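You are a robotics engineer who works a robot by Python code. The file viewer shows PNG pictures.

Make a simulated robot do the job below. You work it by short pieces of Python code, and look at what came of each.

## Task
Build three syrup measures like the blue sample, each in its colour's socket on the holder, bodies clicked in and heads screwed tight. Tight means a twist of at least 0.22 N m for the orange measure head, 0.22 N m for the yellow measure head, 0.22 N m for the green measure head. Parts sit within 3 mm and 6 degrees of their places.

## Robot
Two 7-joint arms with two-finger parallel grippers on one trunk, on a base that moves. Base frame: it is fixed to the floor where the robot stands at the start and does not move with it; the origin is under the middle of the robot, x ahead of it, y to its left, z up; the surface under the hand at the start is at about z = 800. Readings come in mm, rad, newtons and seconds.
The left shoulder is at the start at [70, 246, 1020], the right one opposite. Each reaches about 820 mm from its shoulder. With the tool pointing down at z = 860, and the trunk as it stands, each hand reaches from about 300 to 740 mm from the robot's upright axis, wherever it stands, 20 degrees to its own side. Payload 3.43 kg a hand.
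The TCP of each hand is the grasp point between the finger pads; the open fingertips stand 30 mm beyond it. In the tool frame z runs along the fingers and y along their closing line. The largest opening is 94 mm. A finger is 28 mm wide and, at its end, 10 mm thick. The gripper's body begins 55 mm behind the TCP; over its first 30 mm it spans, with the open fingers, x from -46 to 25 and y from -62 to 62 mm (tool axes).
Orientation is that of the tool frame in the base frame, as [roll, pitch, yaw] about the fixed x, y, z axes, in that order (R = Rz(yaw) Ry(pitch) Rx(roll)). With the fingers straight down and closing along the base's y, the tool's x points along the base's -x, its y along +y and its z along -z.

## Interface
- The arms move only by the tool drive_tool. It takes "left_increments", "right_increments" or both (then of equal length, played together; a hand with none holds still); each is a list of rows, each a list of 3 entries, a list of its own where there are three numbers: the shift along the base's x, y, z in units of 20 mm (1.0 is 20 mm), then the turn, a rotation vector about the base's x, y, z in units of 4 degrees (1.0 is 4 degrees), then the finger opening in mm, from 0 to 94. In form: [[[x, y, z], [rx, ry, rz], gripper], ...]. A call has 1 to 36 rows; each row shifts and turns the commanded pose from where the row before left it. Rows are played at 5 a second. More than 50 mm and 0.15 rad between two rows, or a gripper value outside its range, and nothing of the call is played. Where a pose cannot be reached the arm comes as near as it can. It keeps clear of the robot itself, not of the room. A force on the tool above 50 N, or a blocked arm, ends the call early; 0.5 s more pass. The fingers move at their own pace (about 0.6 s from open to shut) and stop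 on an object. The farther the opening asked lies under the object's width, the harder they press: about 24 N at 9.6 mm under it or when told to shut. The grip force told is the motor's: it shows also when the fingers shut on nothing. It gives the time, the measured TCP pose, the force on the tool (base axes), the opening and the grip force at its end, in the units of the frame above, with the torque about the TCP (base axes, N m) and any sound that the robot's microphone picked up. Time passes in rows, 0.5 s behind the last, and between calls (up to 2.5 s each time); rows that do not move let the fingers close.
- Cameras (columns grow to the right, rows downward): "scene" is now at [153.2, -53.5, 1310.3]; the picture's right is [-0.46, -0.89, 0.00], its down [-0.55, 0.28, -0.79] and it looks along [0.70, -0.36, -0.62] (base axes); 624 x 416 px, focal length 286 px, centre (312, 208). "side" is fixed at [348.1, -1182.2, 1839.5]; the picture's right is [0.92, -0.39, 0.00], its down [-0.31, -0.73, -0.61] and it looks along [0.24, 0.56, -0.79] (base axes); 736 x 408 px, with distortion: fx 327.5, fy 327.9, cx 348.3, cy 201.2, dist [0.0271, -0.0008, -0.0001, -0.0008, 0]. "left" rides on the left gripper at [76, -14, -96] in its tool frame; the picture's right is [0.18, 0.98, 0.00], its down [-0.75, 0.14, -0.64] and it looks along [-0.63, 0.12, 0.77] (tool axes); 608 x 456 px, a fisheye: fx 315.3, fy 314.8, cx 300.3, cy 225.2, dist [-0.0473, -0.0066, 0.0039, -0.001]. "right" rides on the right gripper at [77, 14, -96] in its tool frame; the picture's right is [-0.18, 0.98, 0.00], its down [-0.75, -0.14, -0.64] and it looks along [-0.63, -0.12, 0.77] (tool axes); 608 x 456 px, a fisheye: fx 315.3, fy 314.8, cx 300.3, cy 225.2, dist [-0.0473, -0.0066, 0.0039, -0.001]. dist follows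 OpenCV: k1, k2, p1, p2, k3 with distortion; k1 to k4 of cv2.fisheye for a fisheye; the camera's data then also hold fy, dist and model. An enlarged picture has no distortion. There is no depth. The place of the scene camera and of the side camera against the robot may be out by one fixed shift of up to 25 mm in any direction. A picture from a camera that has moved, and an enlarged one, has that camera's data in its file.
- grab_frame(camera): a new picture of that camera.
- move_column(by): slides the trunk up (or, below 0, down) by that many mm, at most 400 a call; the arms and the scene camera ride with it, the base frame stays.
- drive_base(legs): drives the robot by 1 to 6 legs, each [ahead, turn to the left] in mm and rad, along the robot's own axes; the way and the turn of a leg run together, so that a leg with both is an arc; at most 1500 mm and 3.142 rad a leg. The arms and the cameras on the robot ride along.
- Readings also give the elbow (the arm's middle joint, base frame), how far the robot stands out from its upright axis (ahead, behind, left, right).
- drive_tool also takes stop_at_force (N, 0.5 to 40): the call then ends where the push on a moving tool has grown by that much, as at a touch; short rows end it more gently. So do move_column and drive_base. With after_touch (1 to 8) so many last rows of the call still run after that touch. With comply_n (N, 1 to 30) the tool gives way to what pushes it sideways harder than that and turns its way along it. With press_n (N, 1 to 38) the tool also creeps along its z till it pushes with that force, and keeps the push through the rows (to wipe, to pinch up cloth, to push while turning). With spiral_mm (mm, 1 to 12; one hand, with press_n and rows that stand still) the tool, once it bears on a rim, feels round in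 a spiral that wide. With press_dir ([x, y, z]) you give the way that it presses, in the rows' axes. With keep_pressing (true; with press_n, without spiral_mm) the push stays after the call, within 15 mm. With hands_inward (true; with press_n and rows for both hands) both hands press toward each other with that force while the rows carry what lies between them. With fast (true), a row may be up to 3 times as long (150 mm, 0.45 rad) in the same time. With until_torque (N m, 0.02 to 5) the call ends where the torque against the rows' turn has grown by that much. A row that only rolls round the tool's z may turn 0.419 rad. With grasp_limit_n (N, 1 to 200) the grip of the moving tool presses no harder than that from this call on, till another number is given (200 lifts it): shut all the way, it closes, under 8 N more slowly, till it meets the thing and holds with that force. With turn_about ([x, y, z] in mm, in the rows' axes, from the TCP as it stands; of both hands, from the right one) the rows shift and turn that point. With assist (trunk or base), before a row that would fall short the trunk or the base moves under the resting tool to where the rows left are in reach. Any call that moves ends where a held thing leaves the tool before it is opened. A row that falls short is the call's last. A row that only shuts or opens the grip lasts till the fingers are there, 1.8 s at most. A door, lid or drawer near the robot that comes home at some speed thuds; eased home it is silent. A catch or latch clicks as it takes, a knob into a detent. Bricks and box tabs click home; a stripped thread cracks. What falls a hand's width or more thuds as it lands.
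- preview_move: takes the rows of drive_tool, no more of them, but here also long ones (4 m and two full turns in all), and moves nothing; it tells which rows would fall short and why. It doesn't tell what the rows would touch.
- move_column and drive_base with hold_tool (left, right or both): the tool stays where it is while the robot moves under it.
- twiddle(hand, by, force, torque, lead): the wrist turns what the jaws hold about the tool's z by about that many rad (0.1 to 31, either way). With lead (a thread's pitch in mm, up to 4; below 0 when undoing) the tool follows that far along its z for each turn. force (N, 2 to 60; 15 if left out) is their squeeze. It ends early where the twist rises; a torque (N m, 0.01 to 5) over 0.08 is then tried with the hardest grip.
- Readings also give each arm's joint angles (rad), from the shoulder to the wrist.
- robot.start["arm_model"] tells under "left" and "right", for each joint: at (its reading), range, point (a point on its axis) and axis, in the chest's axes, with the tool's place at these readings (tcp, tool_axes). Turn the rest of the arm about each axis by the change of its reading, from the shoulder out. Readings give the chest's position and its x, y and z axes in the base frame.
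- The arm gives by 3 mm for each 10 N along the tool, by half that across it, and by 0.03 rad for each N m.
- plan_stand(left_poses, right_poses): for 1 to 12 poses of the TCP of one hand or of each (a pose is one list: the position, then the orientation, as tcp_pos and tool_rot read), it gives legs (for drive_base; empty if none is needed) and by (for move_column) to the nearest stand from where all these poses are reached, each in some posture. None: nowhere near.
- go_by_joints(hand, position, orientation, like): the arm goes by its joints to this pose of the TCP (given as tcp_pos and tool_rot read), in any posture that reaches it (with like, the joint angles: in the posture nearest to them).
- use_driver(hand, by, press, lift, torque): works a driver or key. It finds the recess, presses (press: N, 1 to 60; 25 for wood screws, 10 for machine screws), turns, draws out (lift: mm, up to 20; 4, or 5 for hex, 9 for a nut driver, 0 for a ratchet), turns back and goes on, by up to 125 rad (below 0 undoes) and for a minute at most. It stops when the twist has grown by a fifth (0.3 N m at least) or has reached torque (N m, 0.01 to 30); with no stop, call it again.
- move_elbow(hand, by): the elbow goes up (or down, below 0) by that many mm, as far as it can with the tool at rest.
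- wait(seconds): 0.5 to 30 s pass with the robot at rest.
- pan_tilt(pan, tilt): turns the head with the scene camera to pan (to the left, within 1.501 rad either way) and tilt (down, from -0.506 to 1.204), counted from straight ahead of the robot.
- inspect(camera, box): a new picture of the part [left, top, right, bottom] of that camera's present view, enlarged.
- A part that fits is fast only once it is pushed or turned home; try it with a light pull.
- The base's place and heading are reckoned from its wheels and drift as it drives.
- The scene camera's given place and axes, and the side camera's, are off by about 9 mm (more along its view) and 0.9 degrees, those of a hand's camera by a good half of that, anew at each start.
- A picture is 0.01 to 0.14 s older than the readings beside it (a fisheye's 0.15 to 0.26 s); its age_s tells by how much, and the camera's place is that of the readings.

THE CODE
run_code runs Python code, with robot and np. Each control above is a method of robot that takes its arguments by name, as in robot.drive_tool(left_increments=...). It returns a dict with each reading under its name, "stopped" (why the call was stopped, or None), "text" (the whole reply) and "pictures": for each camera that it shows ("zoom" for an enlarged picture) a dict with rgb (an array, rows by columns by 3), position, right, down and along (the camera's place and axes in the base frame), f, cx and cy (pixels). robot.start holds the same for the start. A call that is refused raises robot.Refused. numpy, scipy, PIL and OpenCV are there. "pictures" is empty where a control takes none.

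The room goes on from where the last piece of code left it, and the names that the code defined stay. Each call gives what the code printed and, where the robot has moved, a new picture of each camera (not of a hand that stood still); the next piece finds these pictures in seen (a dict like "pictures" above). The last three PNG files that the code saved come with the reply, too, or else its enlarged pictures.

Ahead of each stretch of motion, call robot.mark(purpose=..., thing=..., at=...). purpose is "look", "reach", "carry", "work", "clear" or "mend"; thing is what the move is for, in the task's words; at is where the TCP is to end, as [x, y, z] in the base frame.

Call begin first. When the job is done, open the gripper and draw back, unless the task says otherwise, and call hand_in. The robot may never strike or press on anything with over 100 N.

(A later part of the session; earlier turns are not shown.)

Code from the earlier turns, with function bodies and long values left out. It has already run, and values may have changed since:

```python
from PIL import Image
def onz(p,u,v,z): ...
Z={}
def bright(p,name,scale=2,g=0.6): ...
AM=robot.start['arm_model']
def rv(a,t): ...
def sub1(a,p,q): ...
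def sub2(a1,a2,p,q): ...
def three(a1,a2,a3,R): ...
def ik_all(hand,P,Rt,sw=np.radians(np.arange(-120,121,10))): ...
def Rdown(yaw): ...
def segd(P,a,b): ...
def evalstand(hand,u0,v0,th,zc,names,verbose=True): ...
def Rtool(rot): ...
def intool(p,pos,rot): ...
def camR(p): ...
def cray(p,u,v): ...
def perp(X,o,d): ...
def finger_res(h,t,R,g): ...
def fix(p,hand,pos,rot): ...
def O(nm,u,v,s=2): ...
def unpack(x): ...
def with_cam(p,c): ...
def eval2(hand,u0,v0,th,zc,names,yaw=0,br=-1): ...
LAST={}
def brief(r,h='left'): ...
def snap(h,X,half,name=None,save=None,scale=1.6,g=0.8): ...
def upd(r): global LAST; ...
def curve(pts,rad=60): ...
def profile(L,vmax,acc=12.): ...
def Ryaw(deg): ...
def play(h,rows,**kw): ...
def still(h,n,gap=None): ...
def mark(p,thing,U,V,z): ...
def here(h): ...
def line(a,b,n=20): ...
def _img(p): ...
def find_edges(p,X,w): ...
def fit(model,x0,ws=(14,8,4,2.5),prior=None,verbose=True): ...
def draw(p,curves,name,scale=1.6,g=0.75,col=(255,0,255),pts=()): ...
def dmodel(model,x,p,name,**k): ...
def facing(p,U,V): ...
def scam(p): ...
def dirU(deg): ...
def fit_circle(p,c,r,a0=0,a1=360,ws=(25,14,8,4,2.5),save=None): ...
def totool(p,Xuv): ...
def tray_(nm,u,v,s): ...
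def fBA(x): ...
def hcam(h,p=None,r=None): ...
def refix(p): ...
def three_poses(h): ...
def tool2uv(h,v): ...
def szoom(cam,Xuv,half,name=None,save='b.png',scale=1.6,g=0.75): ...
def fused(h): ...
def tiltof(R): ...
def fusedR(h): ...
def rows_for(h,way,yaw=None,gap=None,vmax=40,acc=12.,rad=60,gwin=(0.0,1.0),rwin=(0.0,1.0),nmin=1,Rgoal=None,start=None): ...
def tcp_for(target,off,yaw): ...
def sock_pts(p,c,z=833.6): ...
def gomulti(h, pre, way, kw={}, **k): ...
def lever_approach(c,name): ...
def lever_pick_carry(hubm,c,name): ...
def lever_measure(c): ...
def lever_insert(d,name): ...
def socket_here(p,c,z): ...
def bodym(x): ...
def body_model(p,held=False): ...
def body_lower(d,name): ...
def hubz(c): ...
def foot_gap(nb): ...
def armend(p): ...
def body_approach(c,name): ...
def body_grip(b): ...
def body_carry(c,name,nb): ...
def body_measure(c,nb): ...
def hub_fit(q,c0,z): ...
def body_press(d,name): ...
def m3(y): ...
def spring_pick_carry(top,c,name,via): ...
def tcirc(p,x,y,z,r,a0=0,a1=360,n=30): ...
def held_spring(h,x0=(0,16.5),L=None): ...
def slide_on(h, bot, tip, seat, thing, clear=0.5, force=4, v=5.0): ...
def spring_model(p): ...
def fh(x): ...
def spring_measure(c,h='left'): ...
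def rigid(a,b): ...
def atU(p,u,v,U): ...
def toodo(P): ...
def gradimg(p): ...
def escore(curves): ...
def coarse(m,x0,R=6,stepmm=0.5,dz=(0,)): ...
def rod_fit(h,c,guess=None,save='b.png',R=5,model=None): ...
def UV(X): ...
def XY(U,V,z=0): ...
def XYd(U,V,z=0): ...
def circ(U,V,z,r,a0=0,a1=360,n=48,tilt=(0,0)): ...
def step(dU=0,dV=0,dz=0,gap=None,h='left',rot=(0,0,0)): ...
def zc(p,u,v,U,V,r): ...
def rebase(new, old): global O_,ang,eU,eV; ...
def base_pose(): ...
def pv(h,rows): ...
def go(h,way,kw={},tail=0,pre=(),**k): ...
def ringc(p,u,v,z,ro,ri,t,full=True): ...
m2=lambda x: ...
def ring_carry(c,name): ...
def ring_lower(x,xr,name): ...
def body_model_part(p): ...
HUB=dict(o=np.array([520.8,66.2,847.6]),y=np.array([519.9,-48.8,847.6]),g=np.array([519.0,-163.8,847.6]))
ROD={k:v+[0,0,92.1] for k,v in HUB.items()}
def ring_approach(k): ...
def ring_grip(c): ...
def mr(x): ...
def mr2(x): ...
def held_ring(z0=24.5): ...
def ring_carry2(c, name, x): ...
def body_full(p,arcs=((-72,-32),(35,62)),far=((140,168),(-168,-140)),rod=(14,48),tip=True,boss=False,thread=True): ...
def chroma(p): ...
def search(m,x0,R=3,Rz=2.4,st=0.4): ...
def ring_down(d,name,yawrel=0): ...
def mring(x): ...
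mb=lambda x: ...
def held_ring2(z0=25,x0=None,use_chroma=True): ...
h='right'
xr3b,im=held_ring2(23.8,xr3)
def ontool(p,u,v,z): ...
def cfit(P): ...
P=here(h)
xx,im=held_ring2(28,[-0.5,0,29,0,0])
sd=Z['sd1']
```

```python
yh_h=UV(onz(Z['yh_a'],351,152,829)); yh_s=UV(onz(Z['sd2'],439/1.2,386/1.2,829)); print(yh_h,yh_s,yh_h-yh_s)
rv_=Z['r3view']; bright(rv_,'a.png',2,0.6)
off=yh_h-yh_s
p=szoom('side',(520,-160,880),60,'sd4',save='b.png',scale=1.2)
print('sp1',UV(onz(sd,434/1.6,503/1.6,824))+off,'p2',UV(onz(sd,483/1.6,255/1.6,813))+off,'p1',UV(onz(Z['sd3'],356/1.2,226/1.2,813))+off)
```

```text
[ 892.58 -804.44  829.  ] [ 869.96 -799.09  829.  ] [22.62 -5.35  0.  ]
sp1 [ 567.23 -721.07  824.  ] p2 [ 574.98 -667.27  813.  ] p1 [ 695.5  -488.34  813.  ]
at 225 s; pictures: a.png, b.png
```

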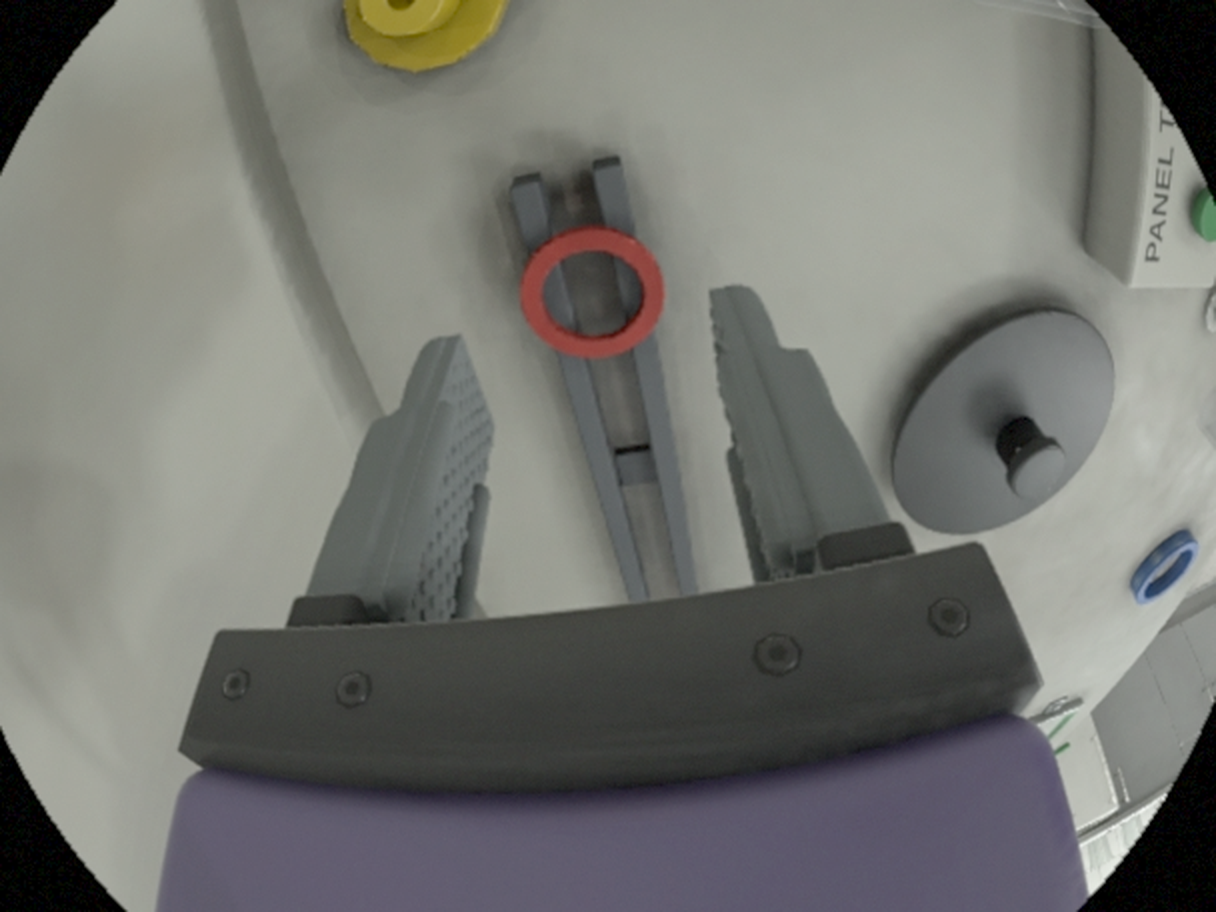

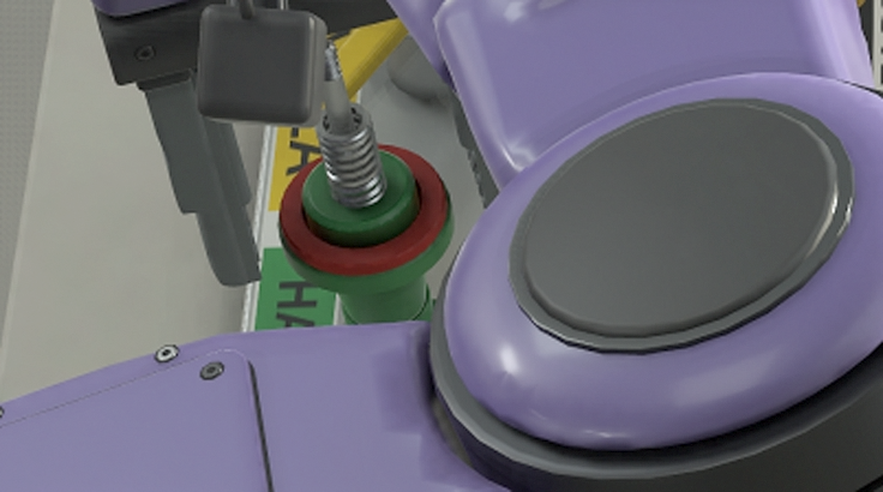

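```python
P=here(h)
def chest_ik(hand,Xuv,R,br=1,sw=np.radians(np.arange(-120,121,10))):
    ax=np.array(LAST['chest axes']); Pc=ax@(XY(*Xuv)-np.array(LAST['chest position']))
    return [s for s in ik_all(hand,Pc,ax@R,sw) if s[1][5]*br>0]
for X in [(565,-719,840),(565,-719,880),(565,-719,920),(575,-667,835),(575,-667,880),(695,-488,835),(640,-600,950),(640,-400,985),(537,-607,860)]:
    s=chest_ik('right',X,Ryaw(105))
    print(X,[round(np.degrees(a[0])) for a in s], s[len(s)//2][1] if s else None)
way=[(P[0],P[1],990),(640,-400,985),(650,-600,950),(565,-719,915),(565,-719,872)]
print(pv(h,rows_for(h,way,yaw=105,gap=28,vmax=42,rad=45)))
```

```text
(565, -719, 840) [-120, -110, -100, -90, -80, -70, -60, -60, -50, -50, -40, -40, -30, -30, -20, 120] [ 2.38  0.75 -1.67  2.36 -1.94  0.97 -0.83]
(565, -719, 880) [-120, -110, -100, -90, -80, -70, -60, -60, -50, -50, -40, -40, -30, -20, 120] [-0.96  2.47  1.45  2.39 -2.05  1.23 -0.86]
(565, -719, 920) [-120, -110, -100, -90, -80, -70, -70, -60, -60, -50, -40, -30, -20, 120] [ 2.19  0.59 -1.82  2.4  -2.22  1.32 -0.83]
(575, -667, 835) [-120, -110, -100, -90, -80, -70, -60, -50, -50, -40, -40, -30, -30, -20, 120] [ 2.28  0.6  -1.49  2.44 -1.85  0.95 -0.73]
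(575, -667, 880) [-120, -110, -100, -90, -80, -70, -60, -50, -40, -30, -20, 120] [ 2.11  0.47 -1.57  2.48 -2.02  1.22 -0.73]
(695, -488, 835) [-120, -110, -100, -90, -80, -70, -60, -50, -40, -30, -20, -10, 10, 20, 30, 40, 50, 60, 70, 80, 90, 100, 110, 110, 120, 120] [0.06 2.44 2.02 2.18 2.18 0.54 1.94]
(640, -600, 950) [-110, -100, -90, -80, -70, -60, -50, -40, -30, -20] [ 2.11  0.13 -1.62  2.38 -2.34  1.4  -0.32]
(640, -400, 985) [-110, -40, -30, 50, 60, 70, 80, 90, 100, 110, 110] [0.94 2.27 2.2  2.32 1.43 1.67 2.16]
(537, -607, 860) [] None
right hand would fall short: row 14, 15, 16, 17, 18, 19, 20 (row 14: joint 2 at its end (1 is at the shoulder); short by 38.0 mm and 0.0 rad; another posture of the arm reaches the last pose; with assist the robot looks for a place from which the rows are in reach)
at 225 s; pictures: scene, side
```

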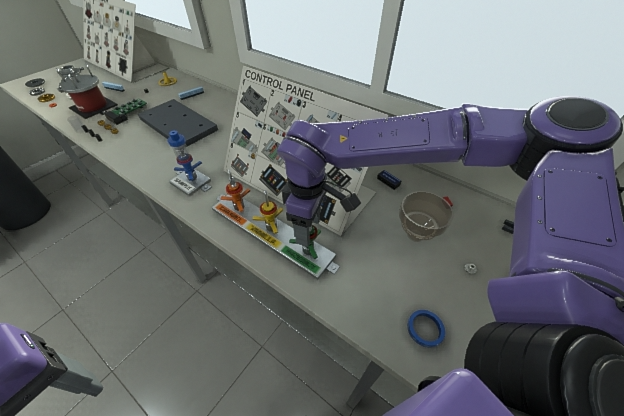

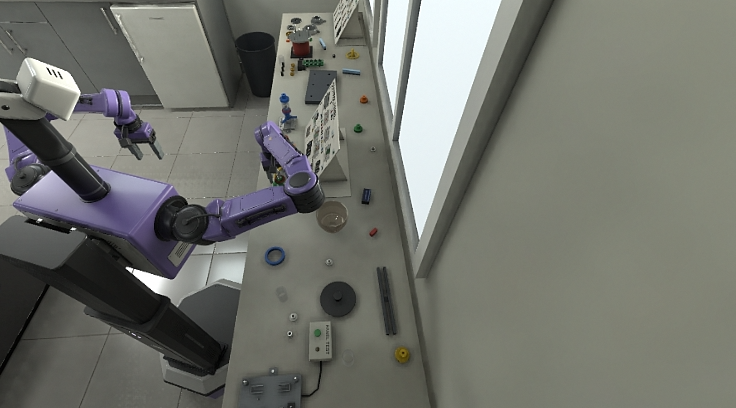

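```python
print({k:v for k,v in LAST.items() if k not in('pictures','text')})
PT={'sp1':(565,-719,840),'sp1H':(565,-719,900),'p2':(575,-667,834),'p2H':(575,-667,890),'t1':(537,-607,865),'t1H':(545,-600,890),'t2':(738,-802,865),'yh':(893,-804,835),'p1':(695,-488,834),'y':(520,-49,915),'yH':(520,-49,1020),'g':(519,-164,915),'gH':(519,-164,1020)}
def surv(u0,v0,th,zc,pts,yaw=105,hand='right',br=1):
    Rb=rv([0,0,1],np.radians(th)); O=np.array([u0,v0,zc]); out=[]
    for n,X in pts.items():
        Pq=Rb.T@(np.array(X,float)-O)
        sol=[s for s in ik_all(hand,Pq,Rdown(np.pi+np.radians(yaw-th)),np.radians(np.arange(-90,91,10))) if s[1][2]*br>0 and s[1][5]*br>0 and s[1][0]>0.3]
        out.append('%s:%s'%(n,'%d..%d'%(round(np.degrees(sol[0][0])),round(np.degrees(sol[-1][0]))) if sol else '--'))
    print(th,zc,' '.join(out))
for th in (69.6,60,52,45):
    for zc in (1110,1190,1270):
        surv(108,-496,th,zc,PT,yaw=120)
```

```text
{'stopped': None, 'clock': 224.8, 'left_tcp_pos': [43.7, -167.0, 1041.2], 'left_tool_rot': [3.138, 0.004, -1.892], 'left_ft_force': [0.8, -0.1, 0.0], 'left_mean force': [-0.26, 0.07, -0.07], 'left_torque': [0.01, 0.02, -0.01], 'left_finger_gap': 59.7, 'left_finger_force': 0.1, 'left_joint angles': [1.852, 0.923, 1.728, 2.339, -0.445, -2.138, 2.545], 'left_elbow': [-250.3, -19.5, 1173.0], 'right_tcp_pos': [442.8, -313.3, 911.8], 'right_tool_rot': [-3.139, -0.002, -1.618], 'right_ft_force': [-0.3, 0.2, -0.6], 'right_mean force': [0.31, -0.11, -0.17], 'right_torque': [-0.01, -0.01, 0.03], 'right_finger_gap': 54.2, 'right_finger_force': 0.0, 'right_joint angles': [2.016, 1.098, 1.04, 2.012, 1.201, 1.644, 2.878], 'right_elbow': [471.9, -643.6, 1163.7], "right joints allow a turn about the tool's z of": [0.175, -5.934], 'trunk travel left (down, up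)': [-692.0, 148.0], 'robot x, y, heading': [-49.8, -504.0, 0.903], 'stands out': [508.0, 272.0, 526.0, 568.0], 'chest position': [-49.4, -507.6, 1111.0], 'chest axes': [[0.6192, 0.7852, -0.0001], [-0.7852, 0.6192, 0.0], [0.0001, 0.0001, 1.0]], 'head pan, tilt': [-0.602, 0.85], 'stops so far': 2}
69.6 1110 sp1:-- sp1H:-- p2:-- p2H:-- t1:-- t1H:-- t2:10..30 yh:0..90 p1:40..90 y:10..90 yH:0..90 g:10..90 gH:10..90
69.6 1190 sp1:10..10 sp1H:-- p2:10..20 p2H:-- t1:-- t1H:-- t2:10..50 yh:-90..30 p1:40..90 y:10..90 yH:0..90 g:10..90 gH:10..90
69.6 1270 sp1:-10..30 sp1H:10..20 p2:0..40 p2H:0..30 t1:20..40 t1H:20..40 t2:10..60 yh:-- p1:40..90 y:10..90 yH:10..90 g:10..90 gH:10..90
60 1110 sp1:-- sp1H:-- p2:-- p2H:-- t1:-- t1H:-- t2:20..90 yh:30..90 p1:50..90 y:0..90 yH:0..90 g:10..90 gH:0..90
60 1190 sp1:10..30 sp1H:-- p2:20..50 p2H:20..30 t1:-- t1H:-- t2:10..90 yh:20..90 p1:60..90 y:10..90 yH:0..90 g:10..90 gH:10..90
60 1270 sp1:10..50 sp1H:10..40 p2:20..60 p2H:20..60 t1:30..70 t1H:30..70 t2:10..90 yh:-- p1:60..90 y:10..90 yH:10..90 g:10..90 gH:10..90
52 1110 sp1:-- sp1H:-- p2:30..70 p2H:-- t1:-- t1H:-- t2:30..90 yh:50..90 p1:70..90 y:0..90 yH:0..90 g:10..90 gH:0..90
52 1190 sp1:20..60 sp1H:20..30 p2:30..80 p2H:30..80 t1:-- t1H:-- t2:30..90 yh:20..90 p1:80..90 y:0..90 yH:0..90 g:10..90 gH:10..90
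52 1270 sp1:20..70 sp1H:20..60 p2:30..90 p2H:30..80 t1:40..90 t1H:50..90 t2:30..90 yh:-- p1:40..70 y:0..90 yH:0..90 g:10..90 gH:10..90
45 1110 sp1:30..80 sp1H:-- p2:40..90 p2H:-- t1:-- t1H:-- t2:40..90 yh:50..80 p1:60..90 y:10..90 yH:10..90 g:10..90 gH:0..90
45 1190 sp1:30..90 sp1H:30..80 p2:40..90 p2H:40..90 t1:-- t1H:-- t2:40..90 yh:10..80 p1:40..90 y:10..90 yH:10..90 g:10..90 gH:0..90
45 1270 sp1:30..90 sp1H:30..90 p2:50..90 p2H:40..90 t1:60..90 t1H:60..90 t2:40..90 yh:-- p1:20..90 y:-- yH:10..90 g:10..90 gH:10..90
at 225 s; pictures: none, as the robot has not moved
```

```python
mark('reach','spring',565,-719,840)
r=upd(robot.move_column(by=142)); brief(r,'right')
r=upd(robot.drive_base(legs=[[0,float(np.radians(-14))]])); brief(r,'right'); print(base_pose())
P=here(h)
way=[(640,-420,1000),(640,-600,950),(565,-719,915),(565,-719,872)]
for yw in (90,105,120):
    print(yw,pv(h,rows_for(h,way,yaw=yw,gap=28,vmax=42,rad=45)))
```

```text
stopped: None | t 226.9 | UV [ 516.26 -162.47 1053.2 ] rot [-3.139, -0.002, -1.618] F [-0.4, 0.3, 0.3] T [-0.01, 0.0, 0.01] gap 54.2 grip 0.0 q [2.019, 1.094, 1.035, 2.009, 1.206, 1.641, 2.878] chest 1253.1
stopped: None | t 228.7 | UV [ 584.74 -270.92 1053.7 ] rot [-3.14, -0.001, -1.864] F [0.3, 0.0, 0.0] T [0.03, 0.0, -0.01] gap 54.2 grip 0.1 q [2.023, 1.096, 1.035, 2.011, 1.208, 1.644, 2.878] chest 1252.7
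(array([ 110.85, -495.87]), np.float64(55.29514502352618))
90 every row is in reach
105 every row is in reach
120 every row is in reach
at 229 s; pictures: scene, right, left, side
```

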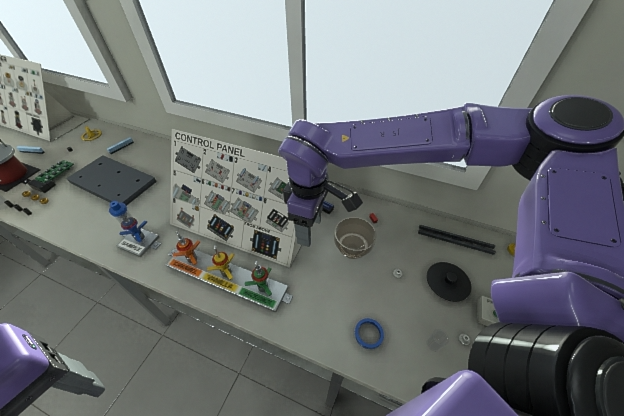

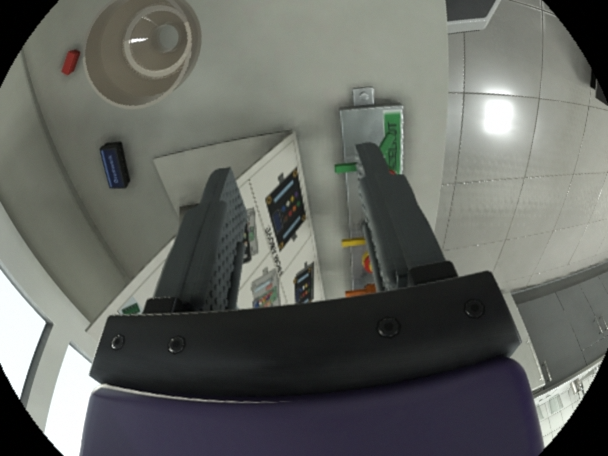

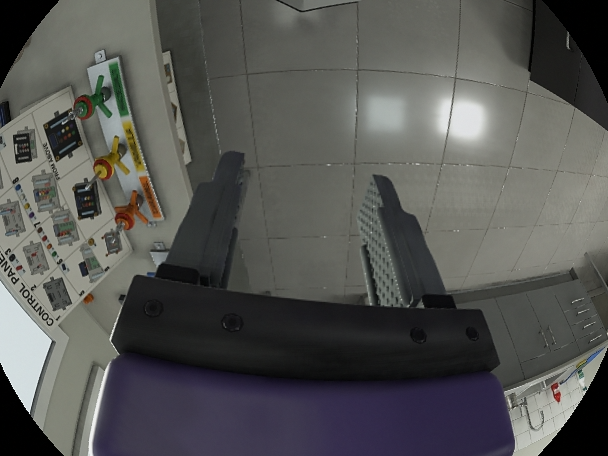

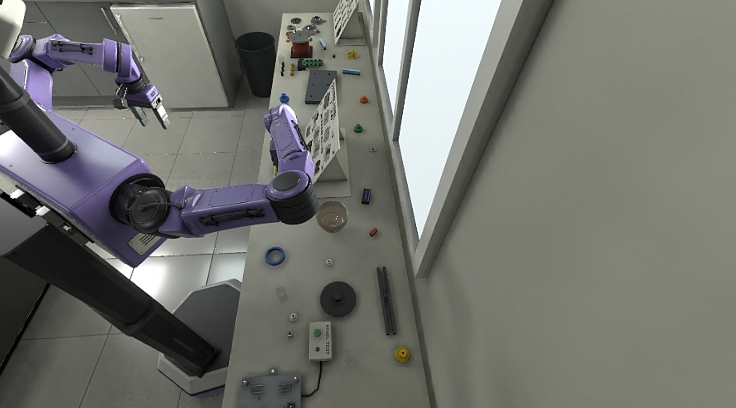

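```python
go(h,way,yaw=105,gap=28,vmax=42,rad=45)
p=snap(h,XY(565,-719,815),30,save='a.png',scale=1.3); psp=p
```

```text
stopped: None | t 232.6 | UV [ 566.43 -718.71  873.2 ] rot [-3.137, 0.0, -1.621] F [-0.2, -0.5, 0.5] T [-0.01, -0.02, -0.04] gap 28.0 grip 0.0 q [1.066, 2.426, 0.997, 2.274, 1.03, 0.742, 1.995] chest 1253.4
    ["right joints allow a turn about the tool's z of: [1.047, -6.283]", 'stops so far: 2']
   elbow [ 419.62 -849.53 1338.2 ]
at 233 s; pictures: scene, right, side, a.png
```

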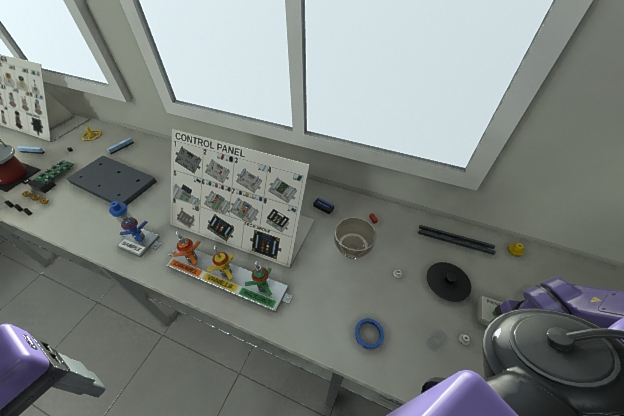

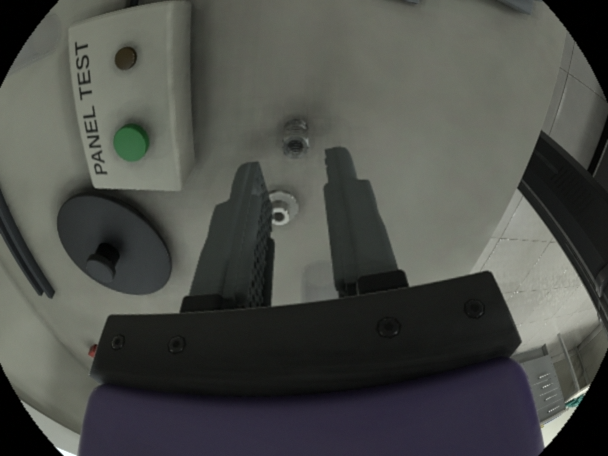

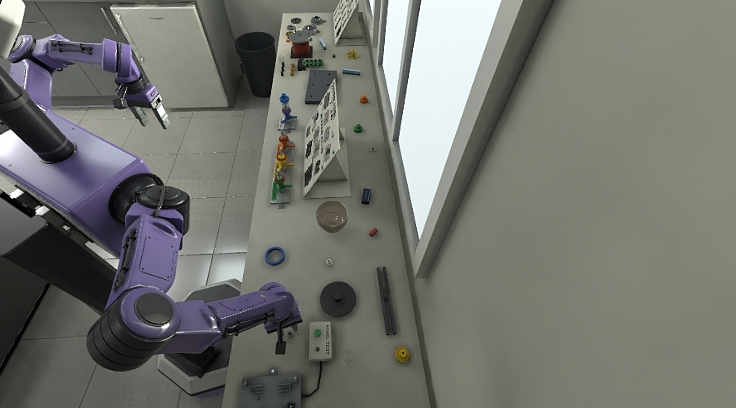

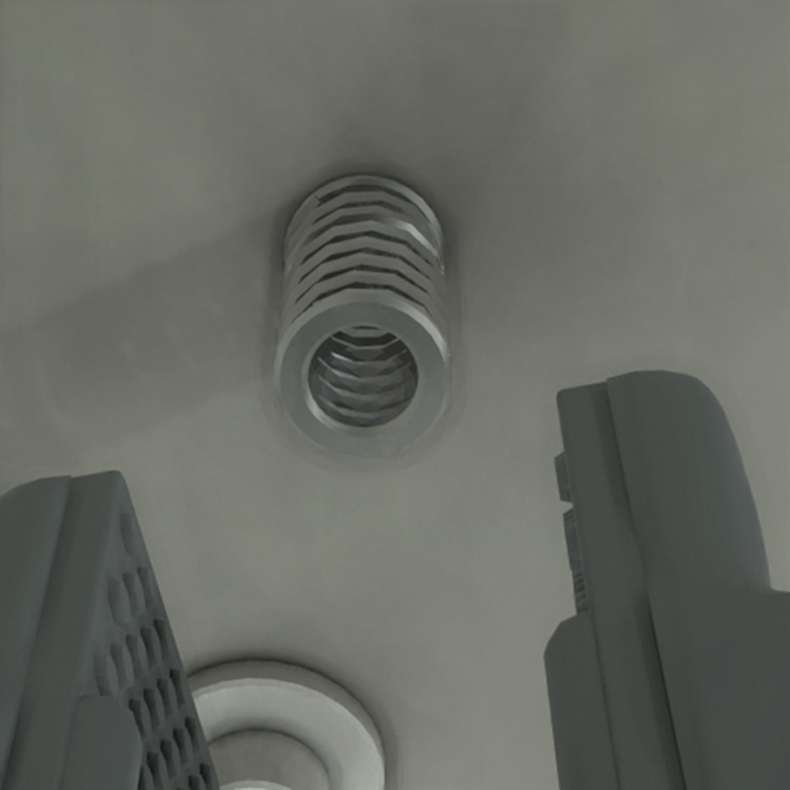

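```python
g=UV(onz(psp,363/1.3,376/1.3,824)); print(g)
m=spring_model(psp); xs=fit(m,g,ws=(6,4,2.5)); dmodel(m,xs,psp,'a.png',scale=1.3)
Z['p2a']=snap(h,XY(575,-667,808),24,save='b.png',scale=1.3)
print(totool(psp,xs))
```

```text
[ 568.07 -726.98  824.  ]
fit [ 568.04 -726.56  823.73] med res 0.56
[ 7.99  0.69 49.47]
at 233 s; pictures: a.png, b.png
```

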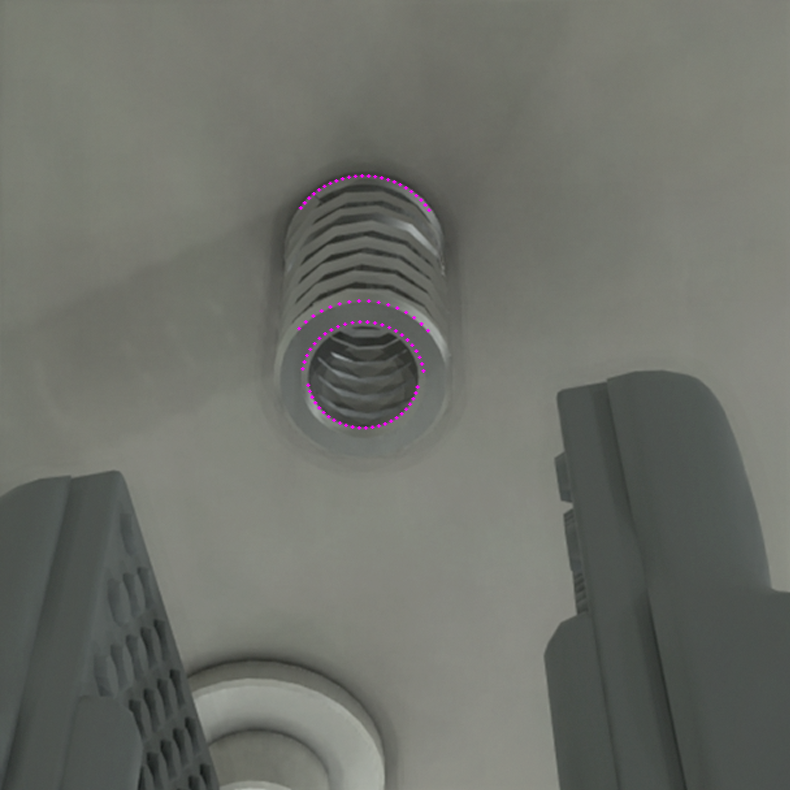

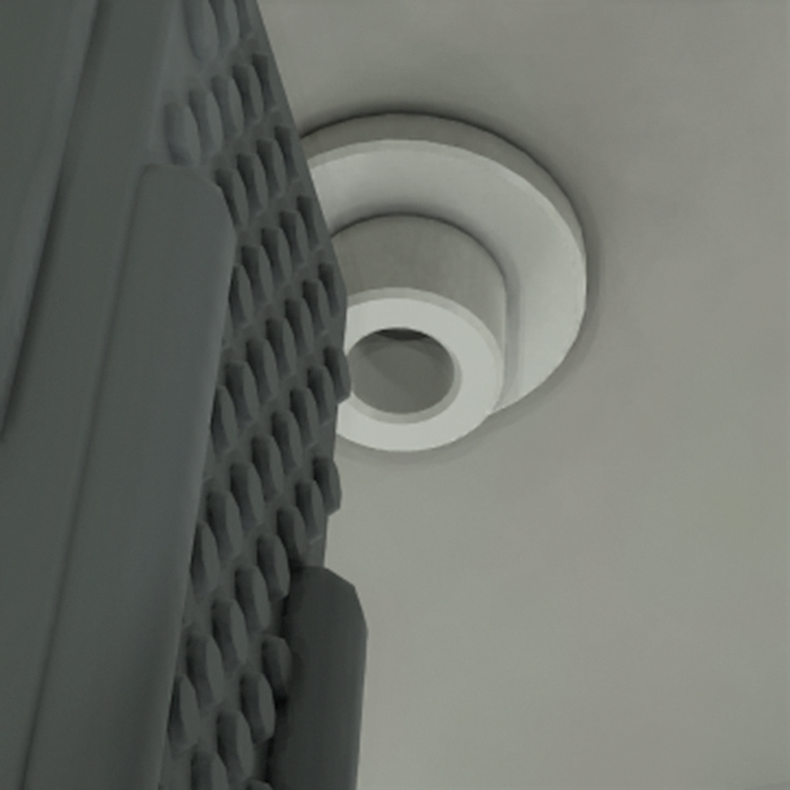

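```python
g=tcp_for(xs,[0,0,16.5],105)
mark('reach','spring',*g)
rows=rows_for(h,[g+[0,0,16],g],gap=22,vmax=12,acc=6,rad=10)+[step(gap=g_,h=h) for g_ in (17,13,8.5,8.5)]
play(h,rows)
p,m,x=held_spring(h); dmodel(m,np.r_[x,24.2],p,'a.png',scale=1.3)
```

```text
stopped: None | t 235.1 | UV [ 567.14 -726.15  840.1 ] rot [-3.139, 0.0, -1.621] F [0.4, -0.4, -0.2] T [0.02, 0.04, 0.01] gap 12.2 grip 9.7 q [1.147, 2.353, 0.881, 2.18, 0.984, 0.691, 2.035] chest 1253.4
    ["right joints allow a turn about the tool's z of: [1.222, -6.283]", 'stops so far: 2']
fit [ 0.25 17.4 ] med res 1.37
at 235 s; pictures: scene, right, side, a.png
```

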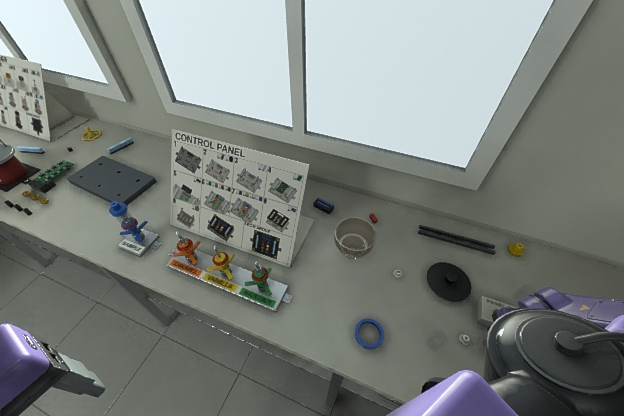

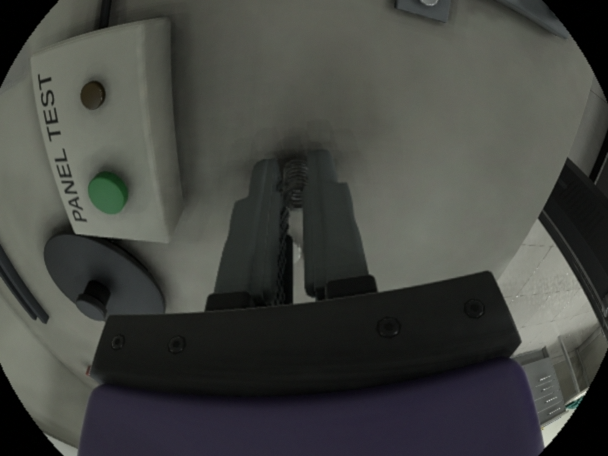

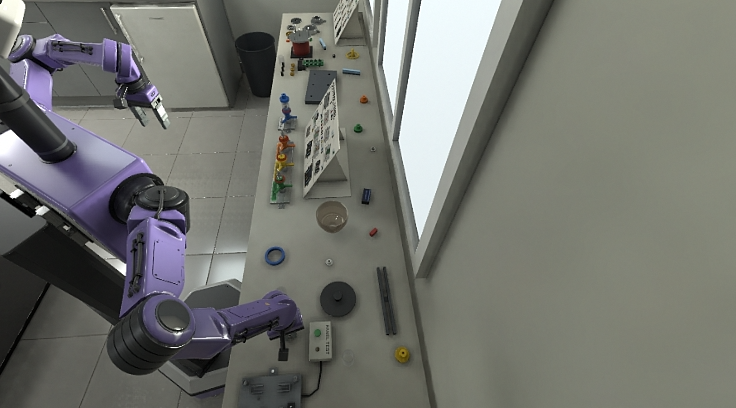

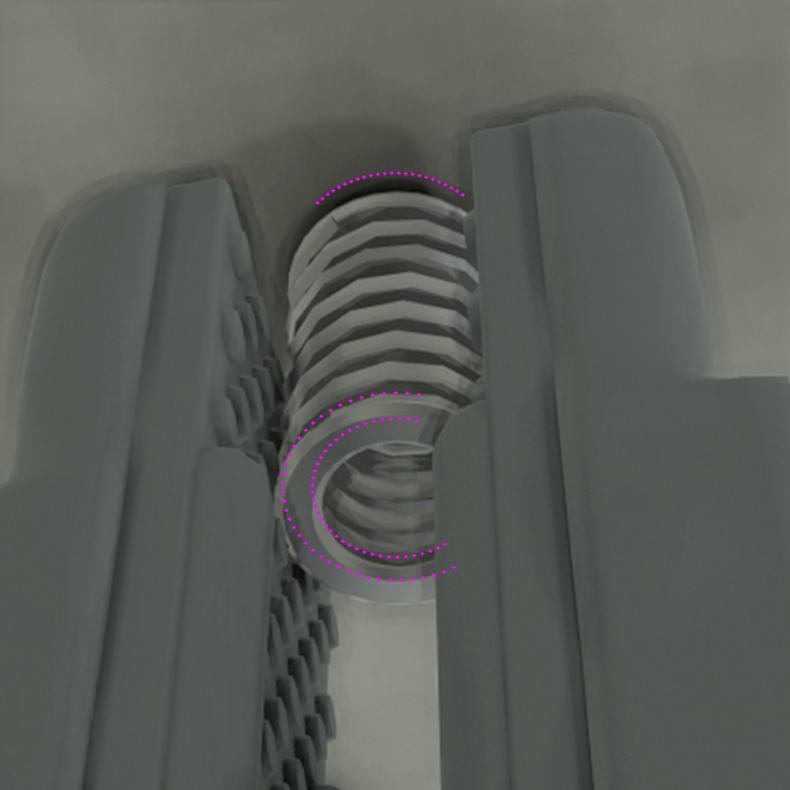

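```python
def m2(x):
    return [(p,tcirc(p,x[0],0.05,x[1],6.22,-200,22,40)),(p,tcirc(p,x[0],0.05,x[1],4.6,-205,25,40)),(p,tcirc(p,x[0],0.05,x[1]+23.7,6.55,-35,50,24))]
xsp=fit(m2,[-0.6,16.3],ws=(6,4,2.5),prior=lambda x:[(x[1]-16.3)/0.5]); dmodel(m2,xsp,p,'a.png',scale=1.3)
```

```text
fit [ 0.06 15.48] med res 0.44
at 235 s; pictures: a.png
```

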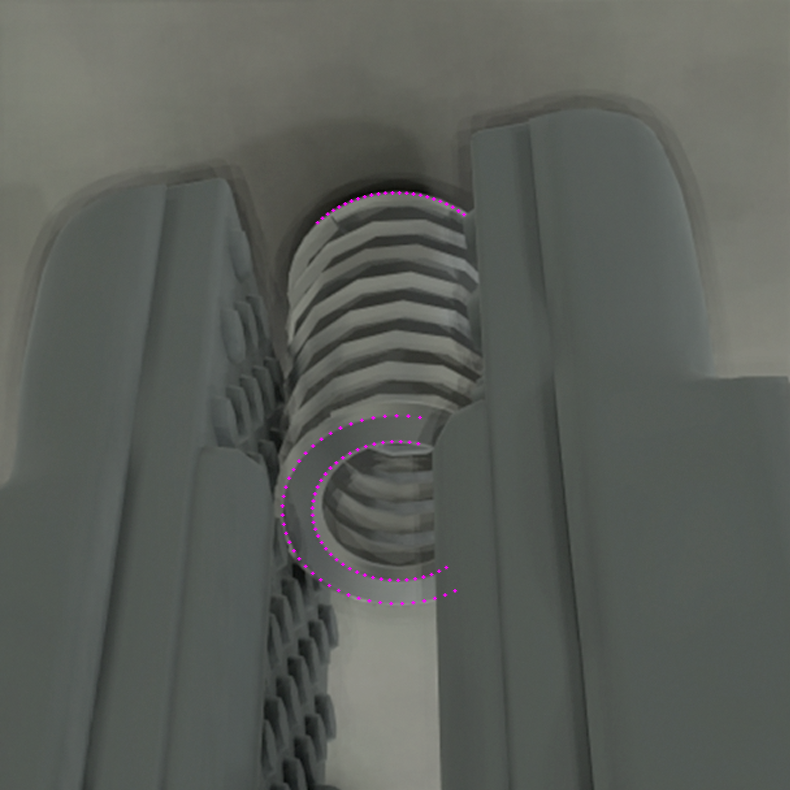

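```python
P=here(h); t=tcp_for(ROD['y']+[0,0,12],[xsp[0],0.05,xsp[1]+24],105)
mark('carry','spring',*(t-[0,0,61]))
go(h,[(P[0],P[1],905),(640,-560,960),(590,-280,1005),(t[0]+2,t[1]-20,1010),t],yaw=105,vmax=42,rad=55)
p=snap(h,XY(*(HUB['y']+[0,0,62])),46); pc=chroma(p); bright(p,'a.png',1.5,0.8)
```

```text
stopped: None | t 240.1 | UV [518.98 -49.73 989.2 ] rot [3.139, 0.004, -1.615] F [-0.5, 0.5, 0.1] T [0.01, -0.01, 0.0] gap 12.2 grip 10.1 q [1.311, 0.311, 1.778, 1.133, 0.677, 1.916, 2.454] chest 1253.9
    ["right joints allow a turn about the tool's z of: [1.047, -5.585]", 'stops so far: 2']
   elbow [ 555.22 -381.98 1186.4 ]
at 240 s; pictures: scene, right, side, a.png
```

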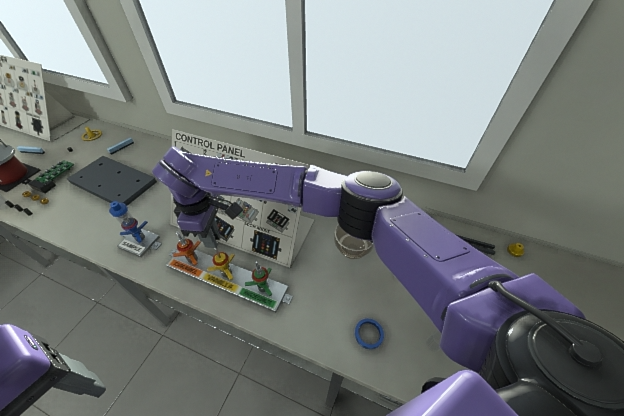

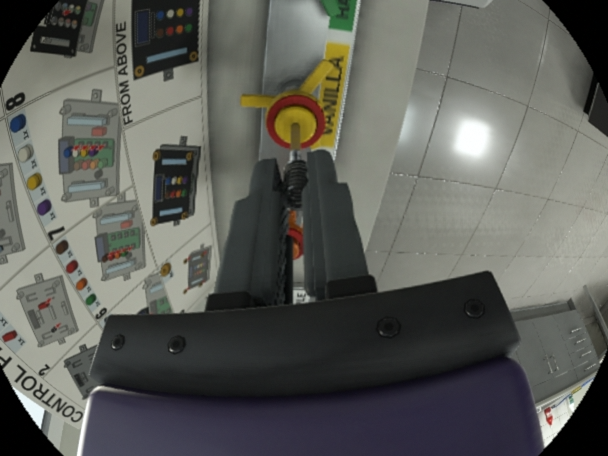

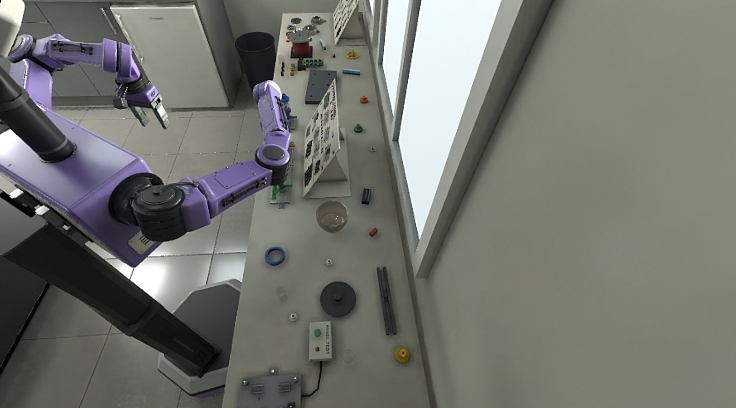

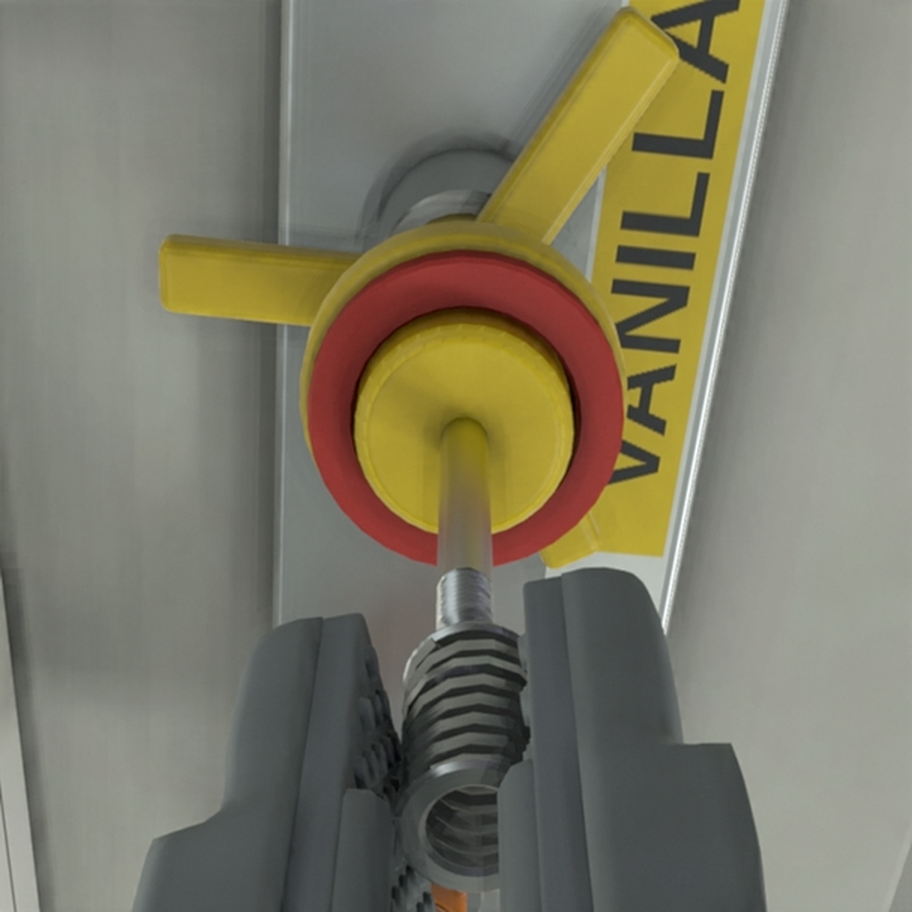

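```python
def body_r(p,arcs=((-88,-55),(-45,-8),(40,80)),boss=((100,155),(-155,-100)),rod=(30,48),tip=False,thread=True,hb=9.0):
    def m(x):
        u,v,zf=x[:3]; tl=(x[3],x[4]) if len(x)>3 else (0,0); a=facing(p,u,v); out=[]; H=x[5] if len(x)>5 else hb
        def C(dz,r,a0=0,a1=360,n=30): return (p,circ(u+tl[0]*dz,v+tl[1]*dz,zf+dz,r,a0,a1,n,tilt=tl))
        out+=[C(-5.57,20.87,a+a0,a+a1,int((a1-a0)/2)) for a0,a1 in arcs]
        out+=[C(H,13.07,a+a0,a+a1,int((a1-a0)/3)) for a0,a1 in boss]
        if rod:
            for s in (90,-90):
                e=2.97*dirU(a+s); out.append((p,line(np.array([u+tl[0]*rod[0],v+tl[1]*rod[0],zf+rod[0]])+e,np.array([u+tl[0]*rod[1],v+tl[1]*rod[1],zf+rod[1]])+e,16)))
        if thread: out.append(C(50.2,3.0,a-60,a+60,14))
        if tip: out.append(C(60.12,1.96,n=16))
        return out
    return m
m=body_r(pc,arcs=((-88,-62),(-22,22),(35,62)))
b=search(m,HUB['y']+[0,0,32],R=3); print(b)
xy=fit(m,np.r_[b,0,0,9.0],ws=(6,4,2.5),prior=lambda x:[x[3]/0.01,x[4]/0.01,(x[5]-9)/1.0])
dmodel(m,xy,pc,'a.png',scale=1.5)
tip=xy[:3]+60.12*np.array([xy[3],xy[4],1]); print(totool(p,xy[:3]),totool(p,tip),np.degrees(xy[3:5]))
p=snap(h,XY(*tool2uv(h,[0,0,30])),22); xsp2=fit(m2,xsp,ws=(6,4,2.5),prior=lambda x:[(x[1]-xsp[1])/0.5]); dmodel(m2,xsp2,p,'b.png',scale=1.2)
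```

```text
[519.3 -48.6 879.6]
fit [519.43 -49.24 881.68   0.    -0.     9.54] med res 0.31
[  0.08  -0.84 107.52] [ 0.13 -0.71 47.39] [ 0.1  -0.26]
fit [-0.05 15.65] med res 0.51
at 240 s; pictures: a.png, b.png
```

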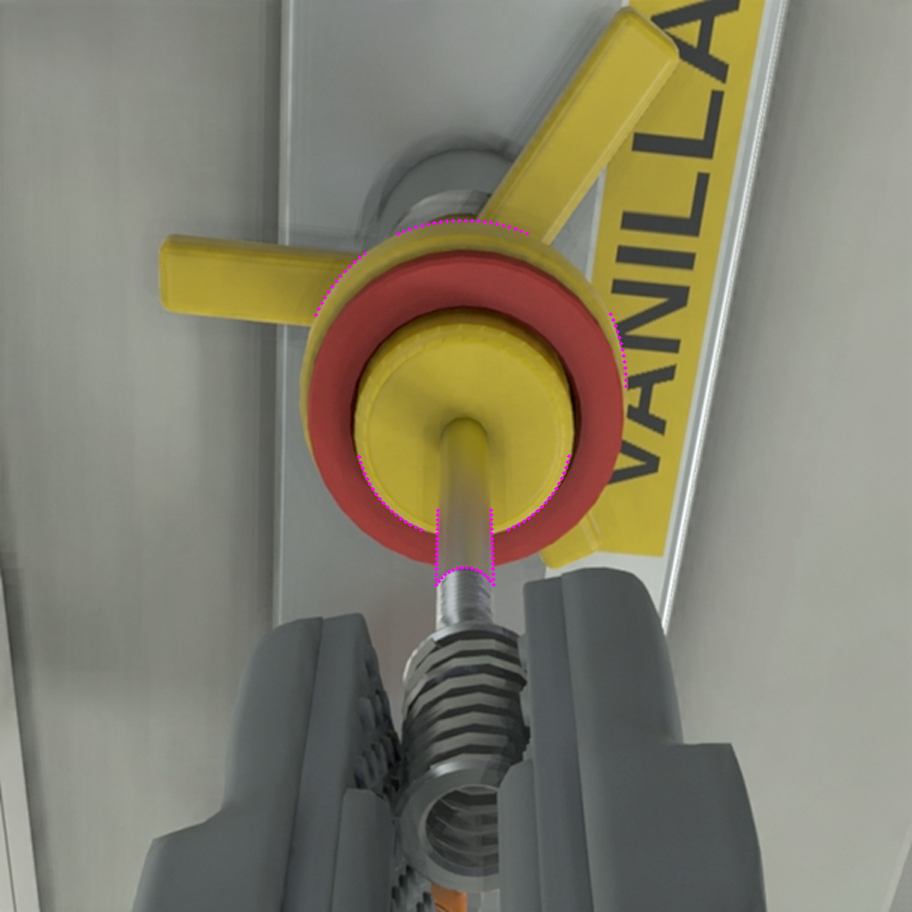

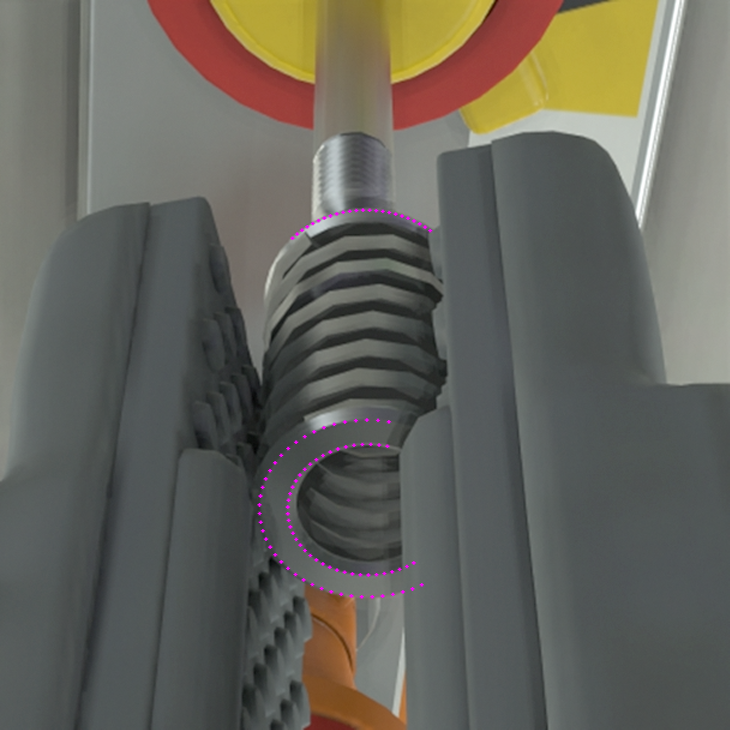

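```python
bot=tool2uv(h,[xsp2[0],0.05,xsp2[1]+24]); seat=xy[:3]+10.5*np.array([xy[3],xy[4],1])
r=slide_on(h,bot,tip,seat,'spring')
p=snap(h,XY(*tool2uv(h,[0,0,30])),30,save='a.png',scale=1.2)
```

```text
stopped: None | t 243.6 | UV [518.84 -50.61 932.6 ] rot [3.139, 0.004, -1.614] F [0.6, 0.0, 0.3] T [0.02, -0.01, 0.01] gap 12.2 grip 9.4 q [1.215, 0.276, 1.777, 1.056, 0.665, 1.798, 2.473] chest 1253.9
    ["right joints allow a turn about the tool's z of: [0.873, -5.585]", 'stops so far: 2']
went [ -0.14  -0.88 -56.6 ] planned [  0.67   0.28 -56.86]
at 244 s; pictures: scene, right, side, a.png
```

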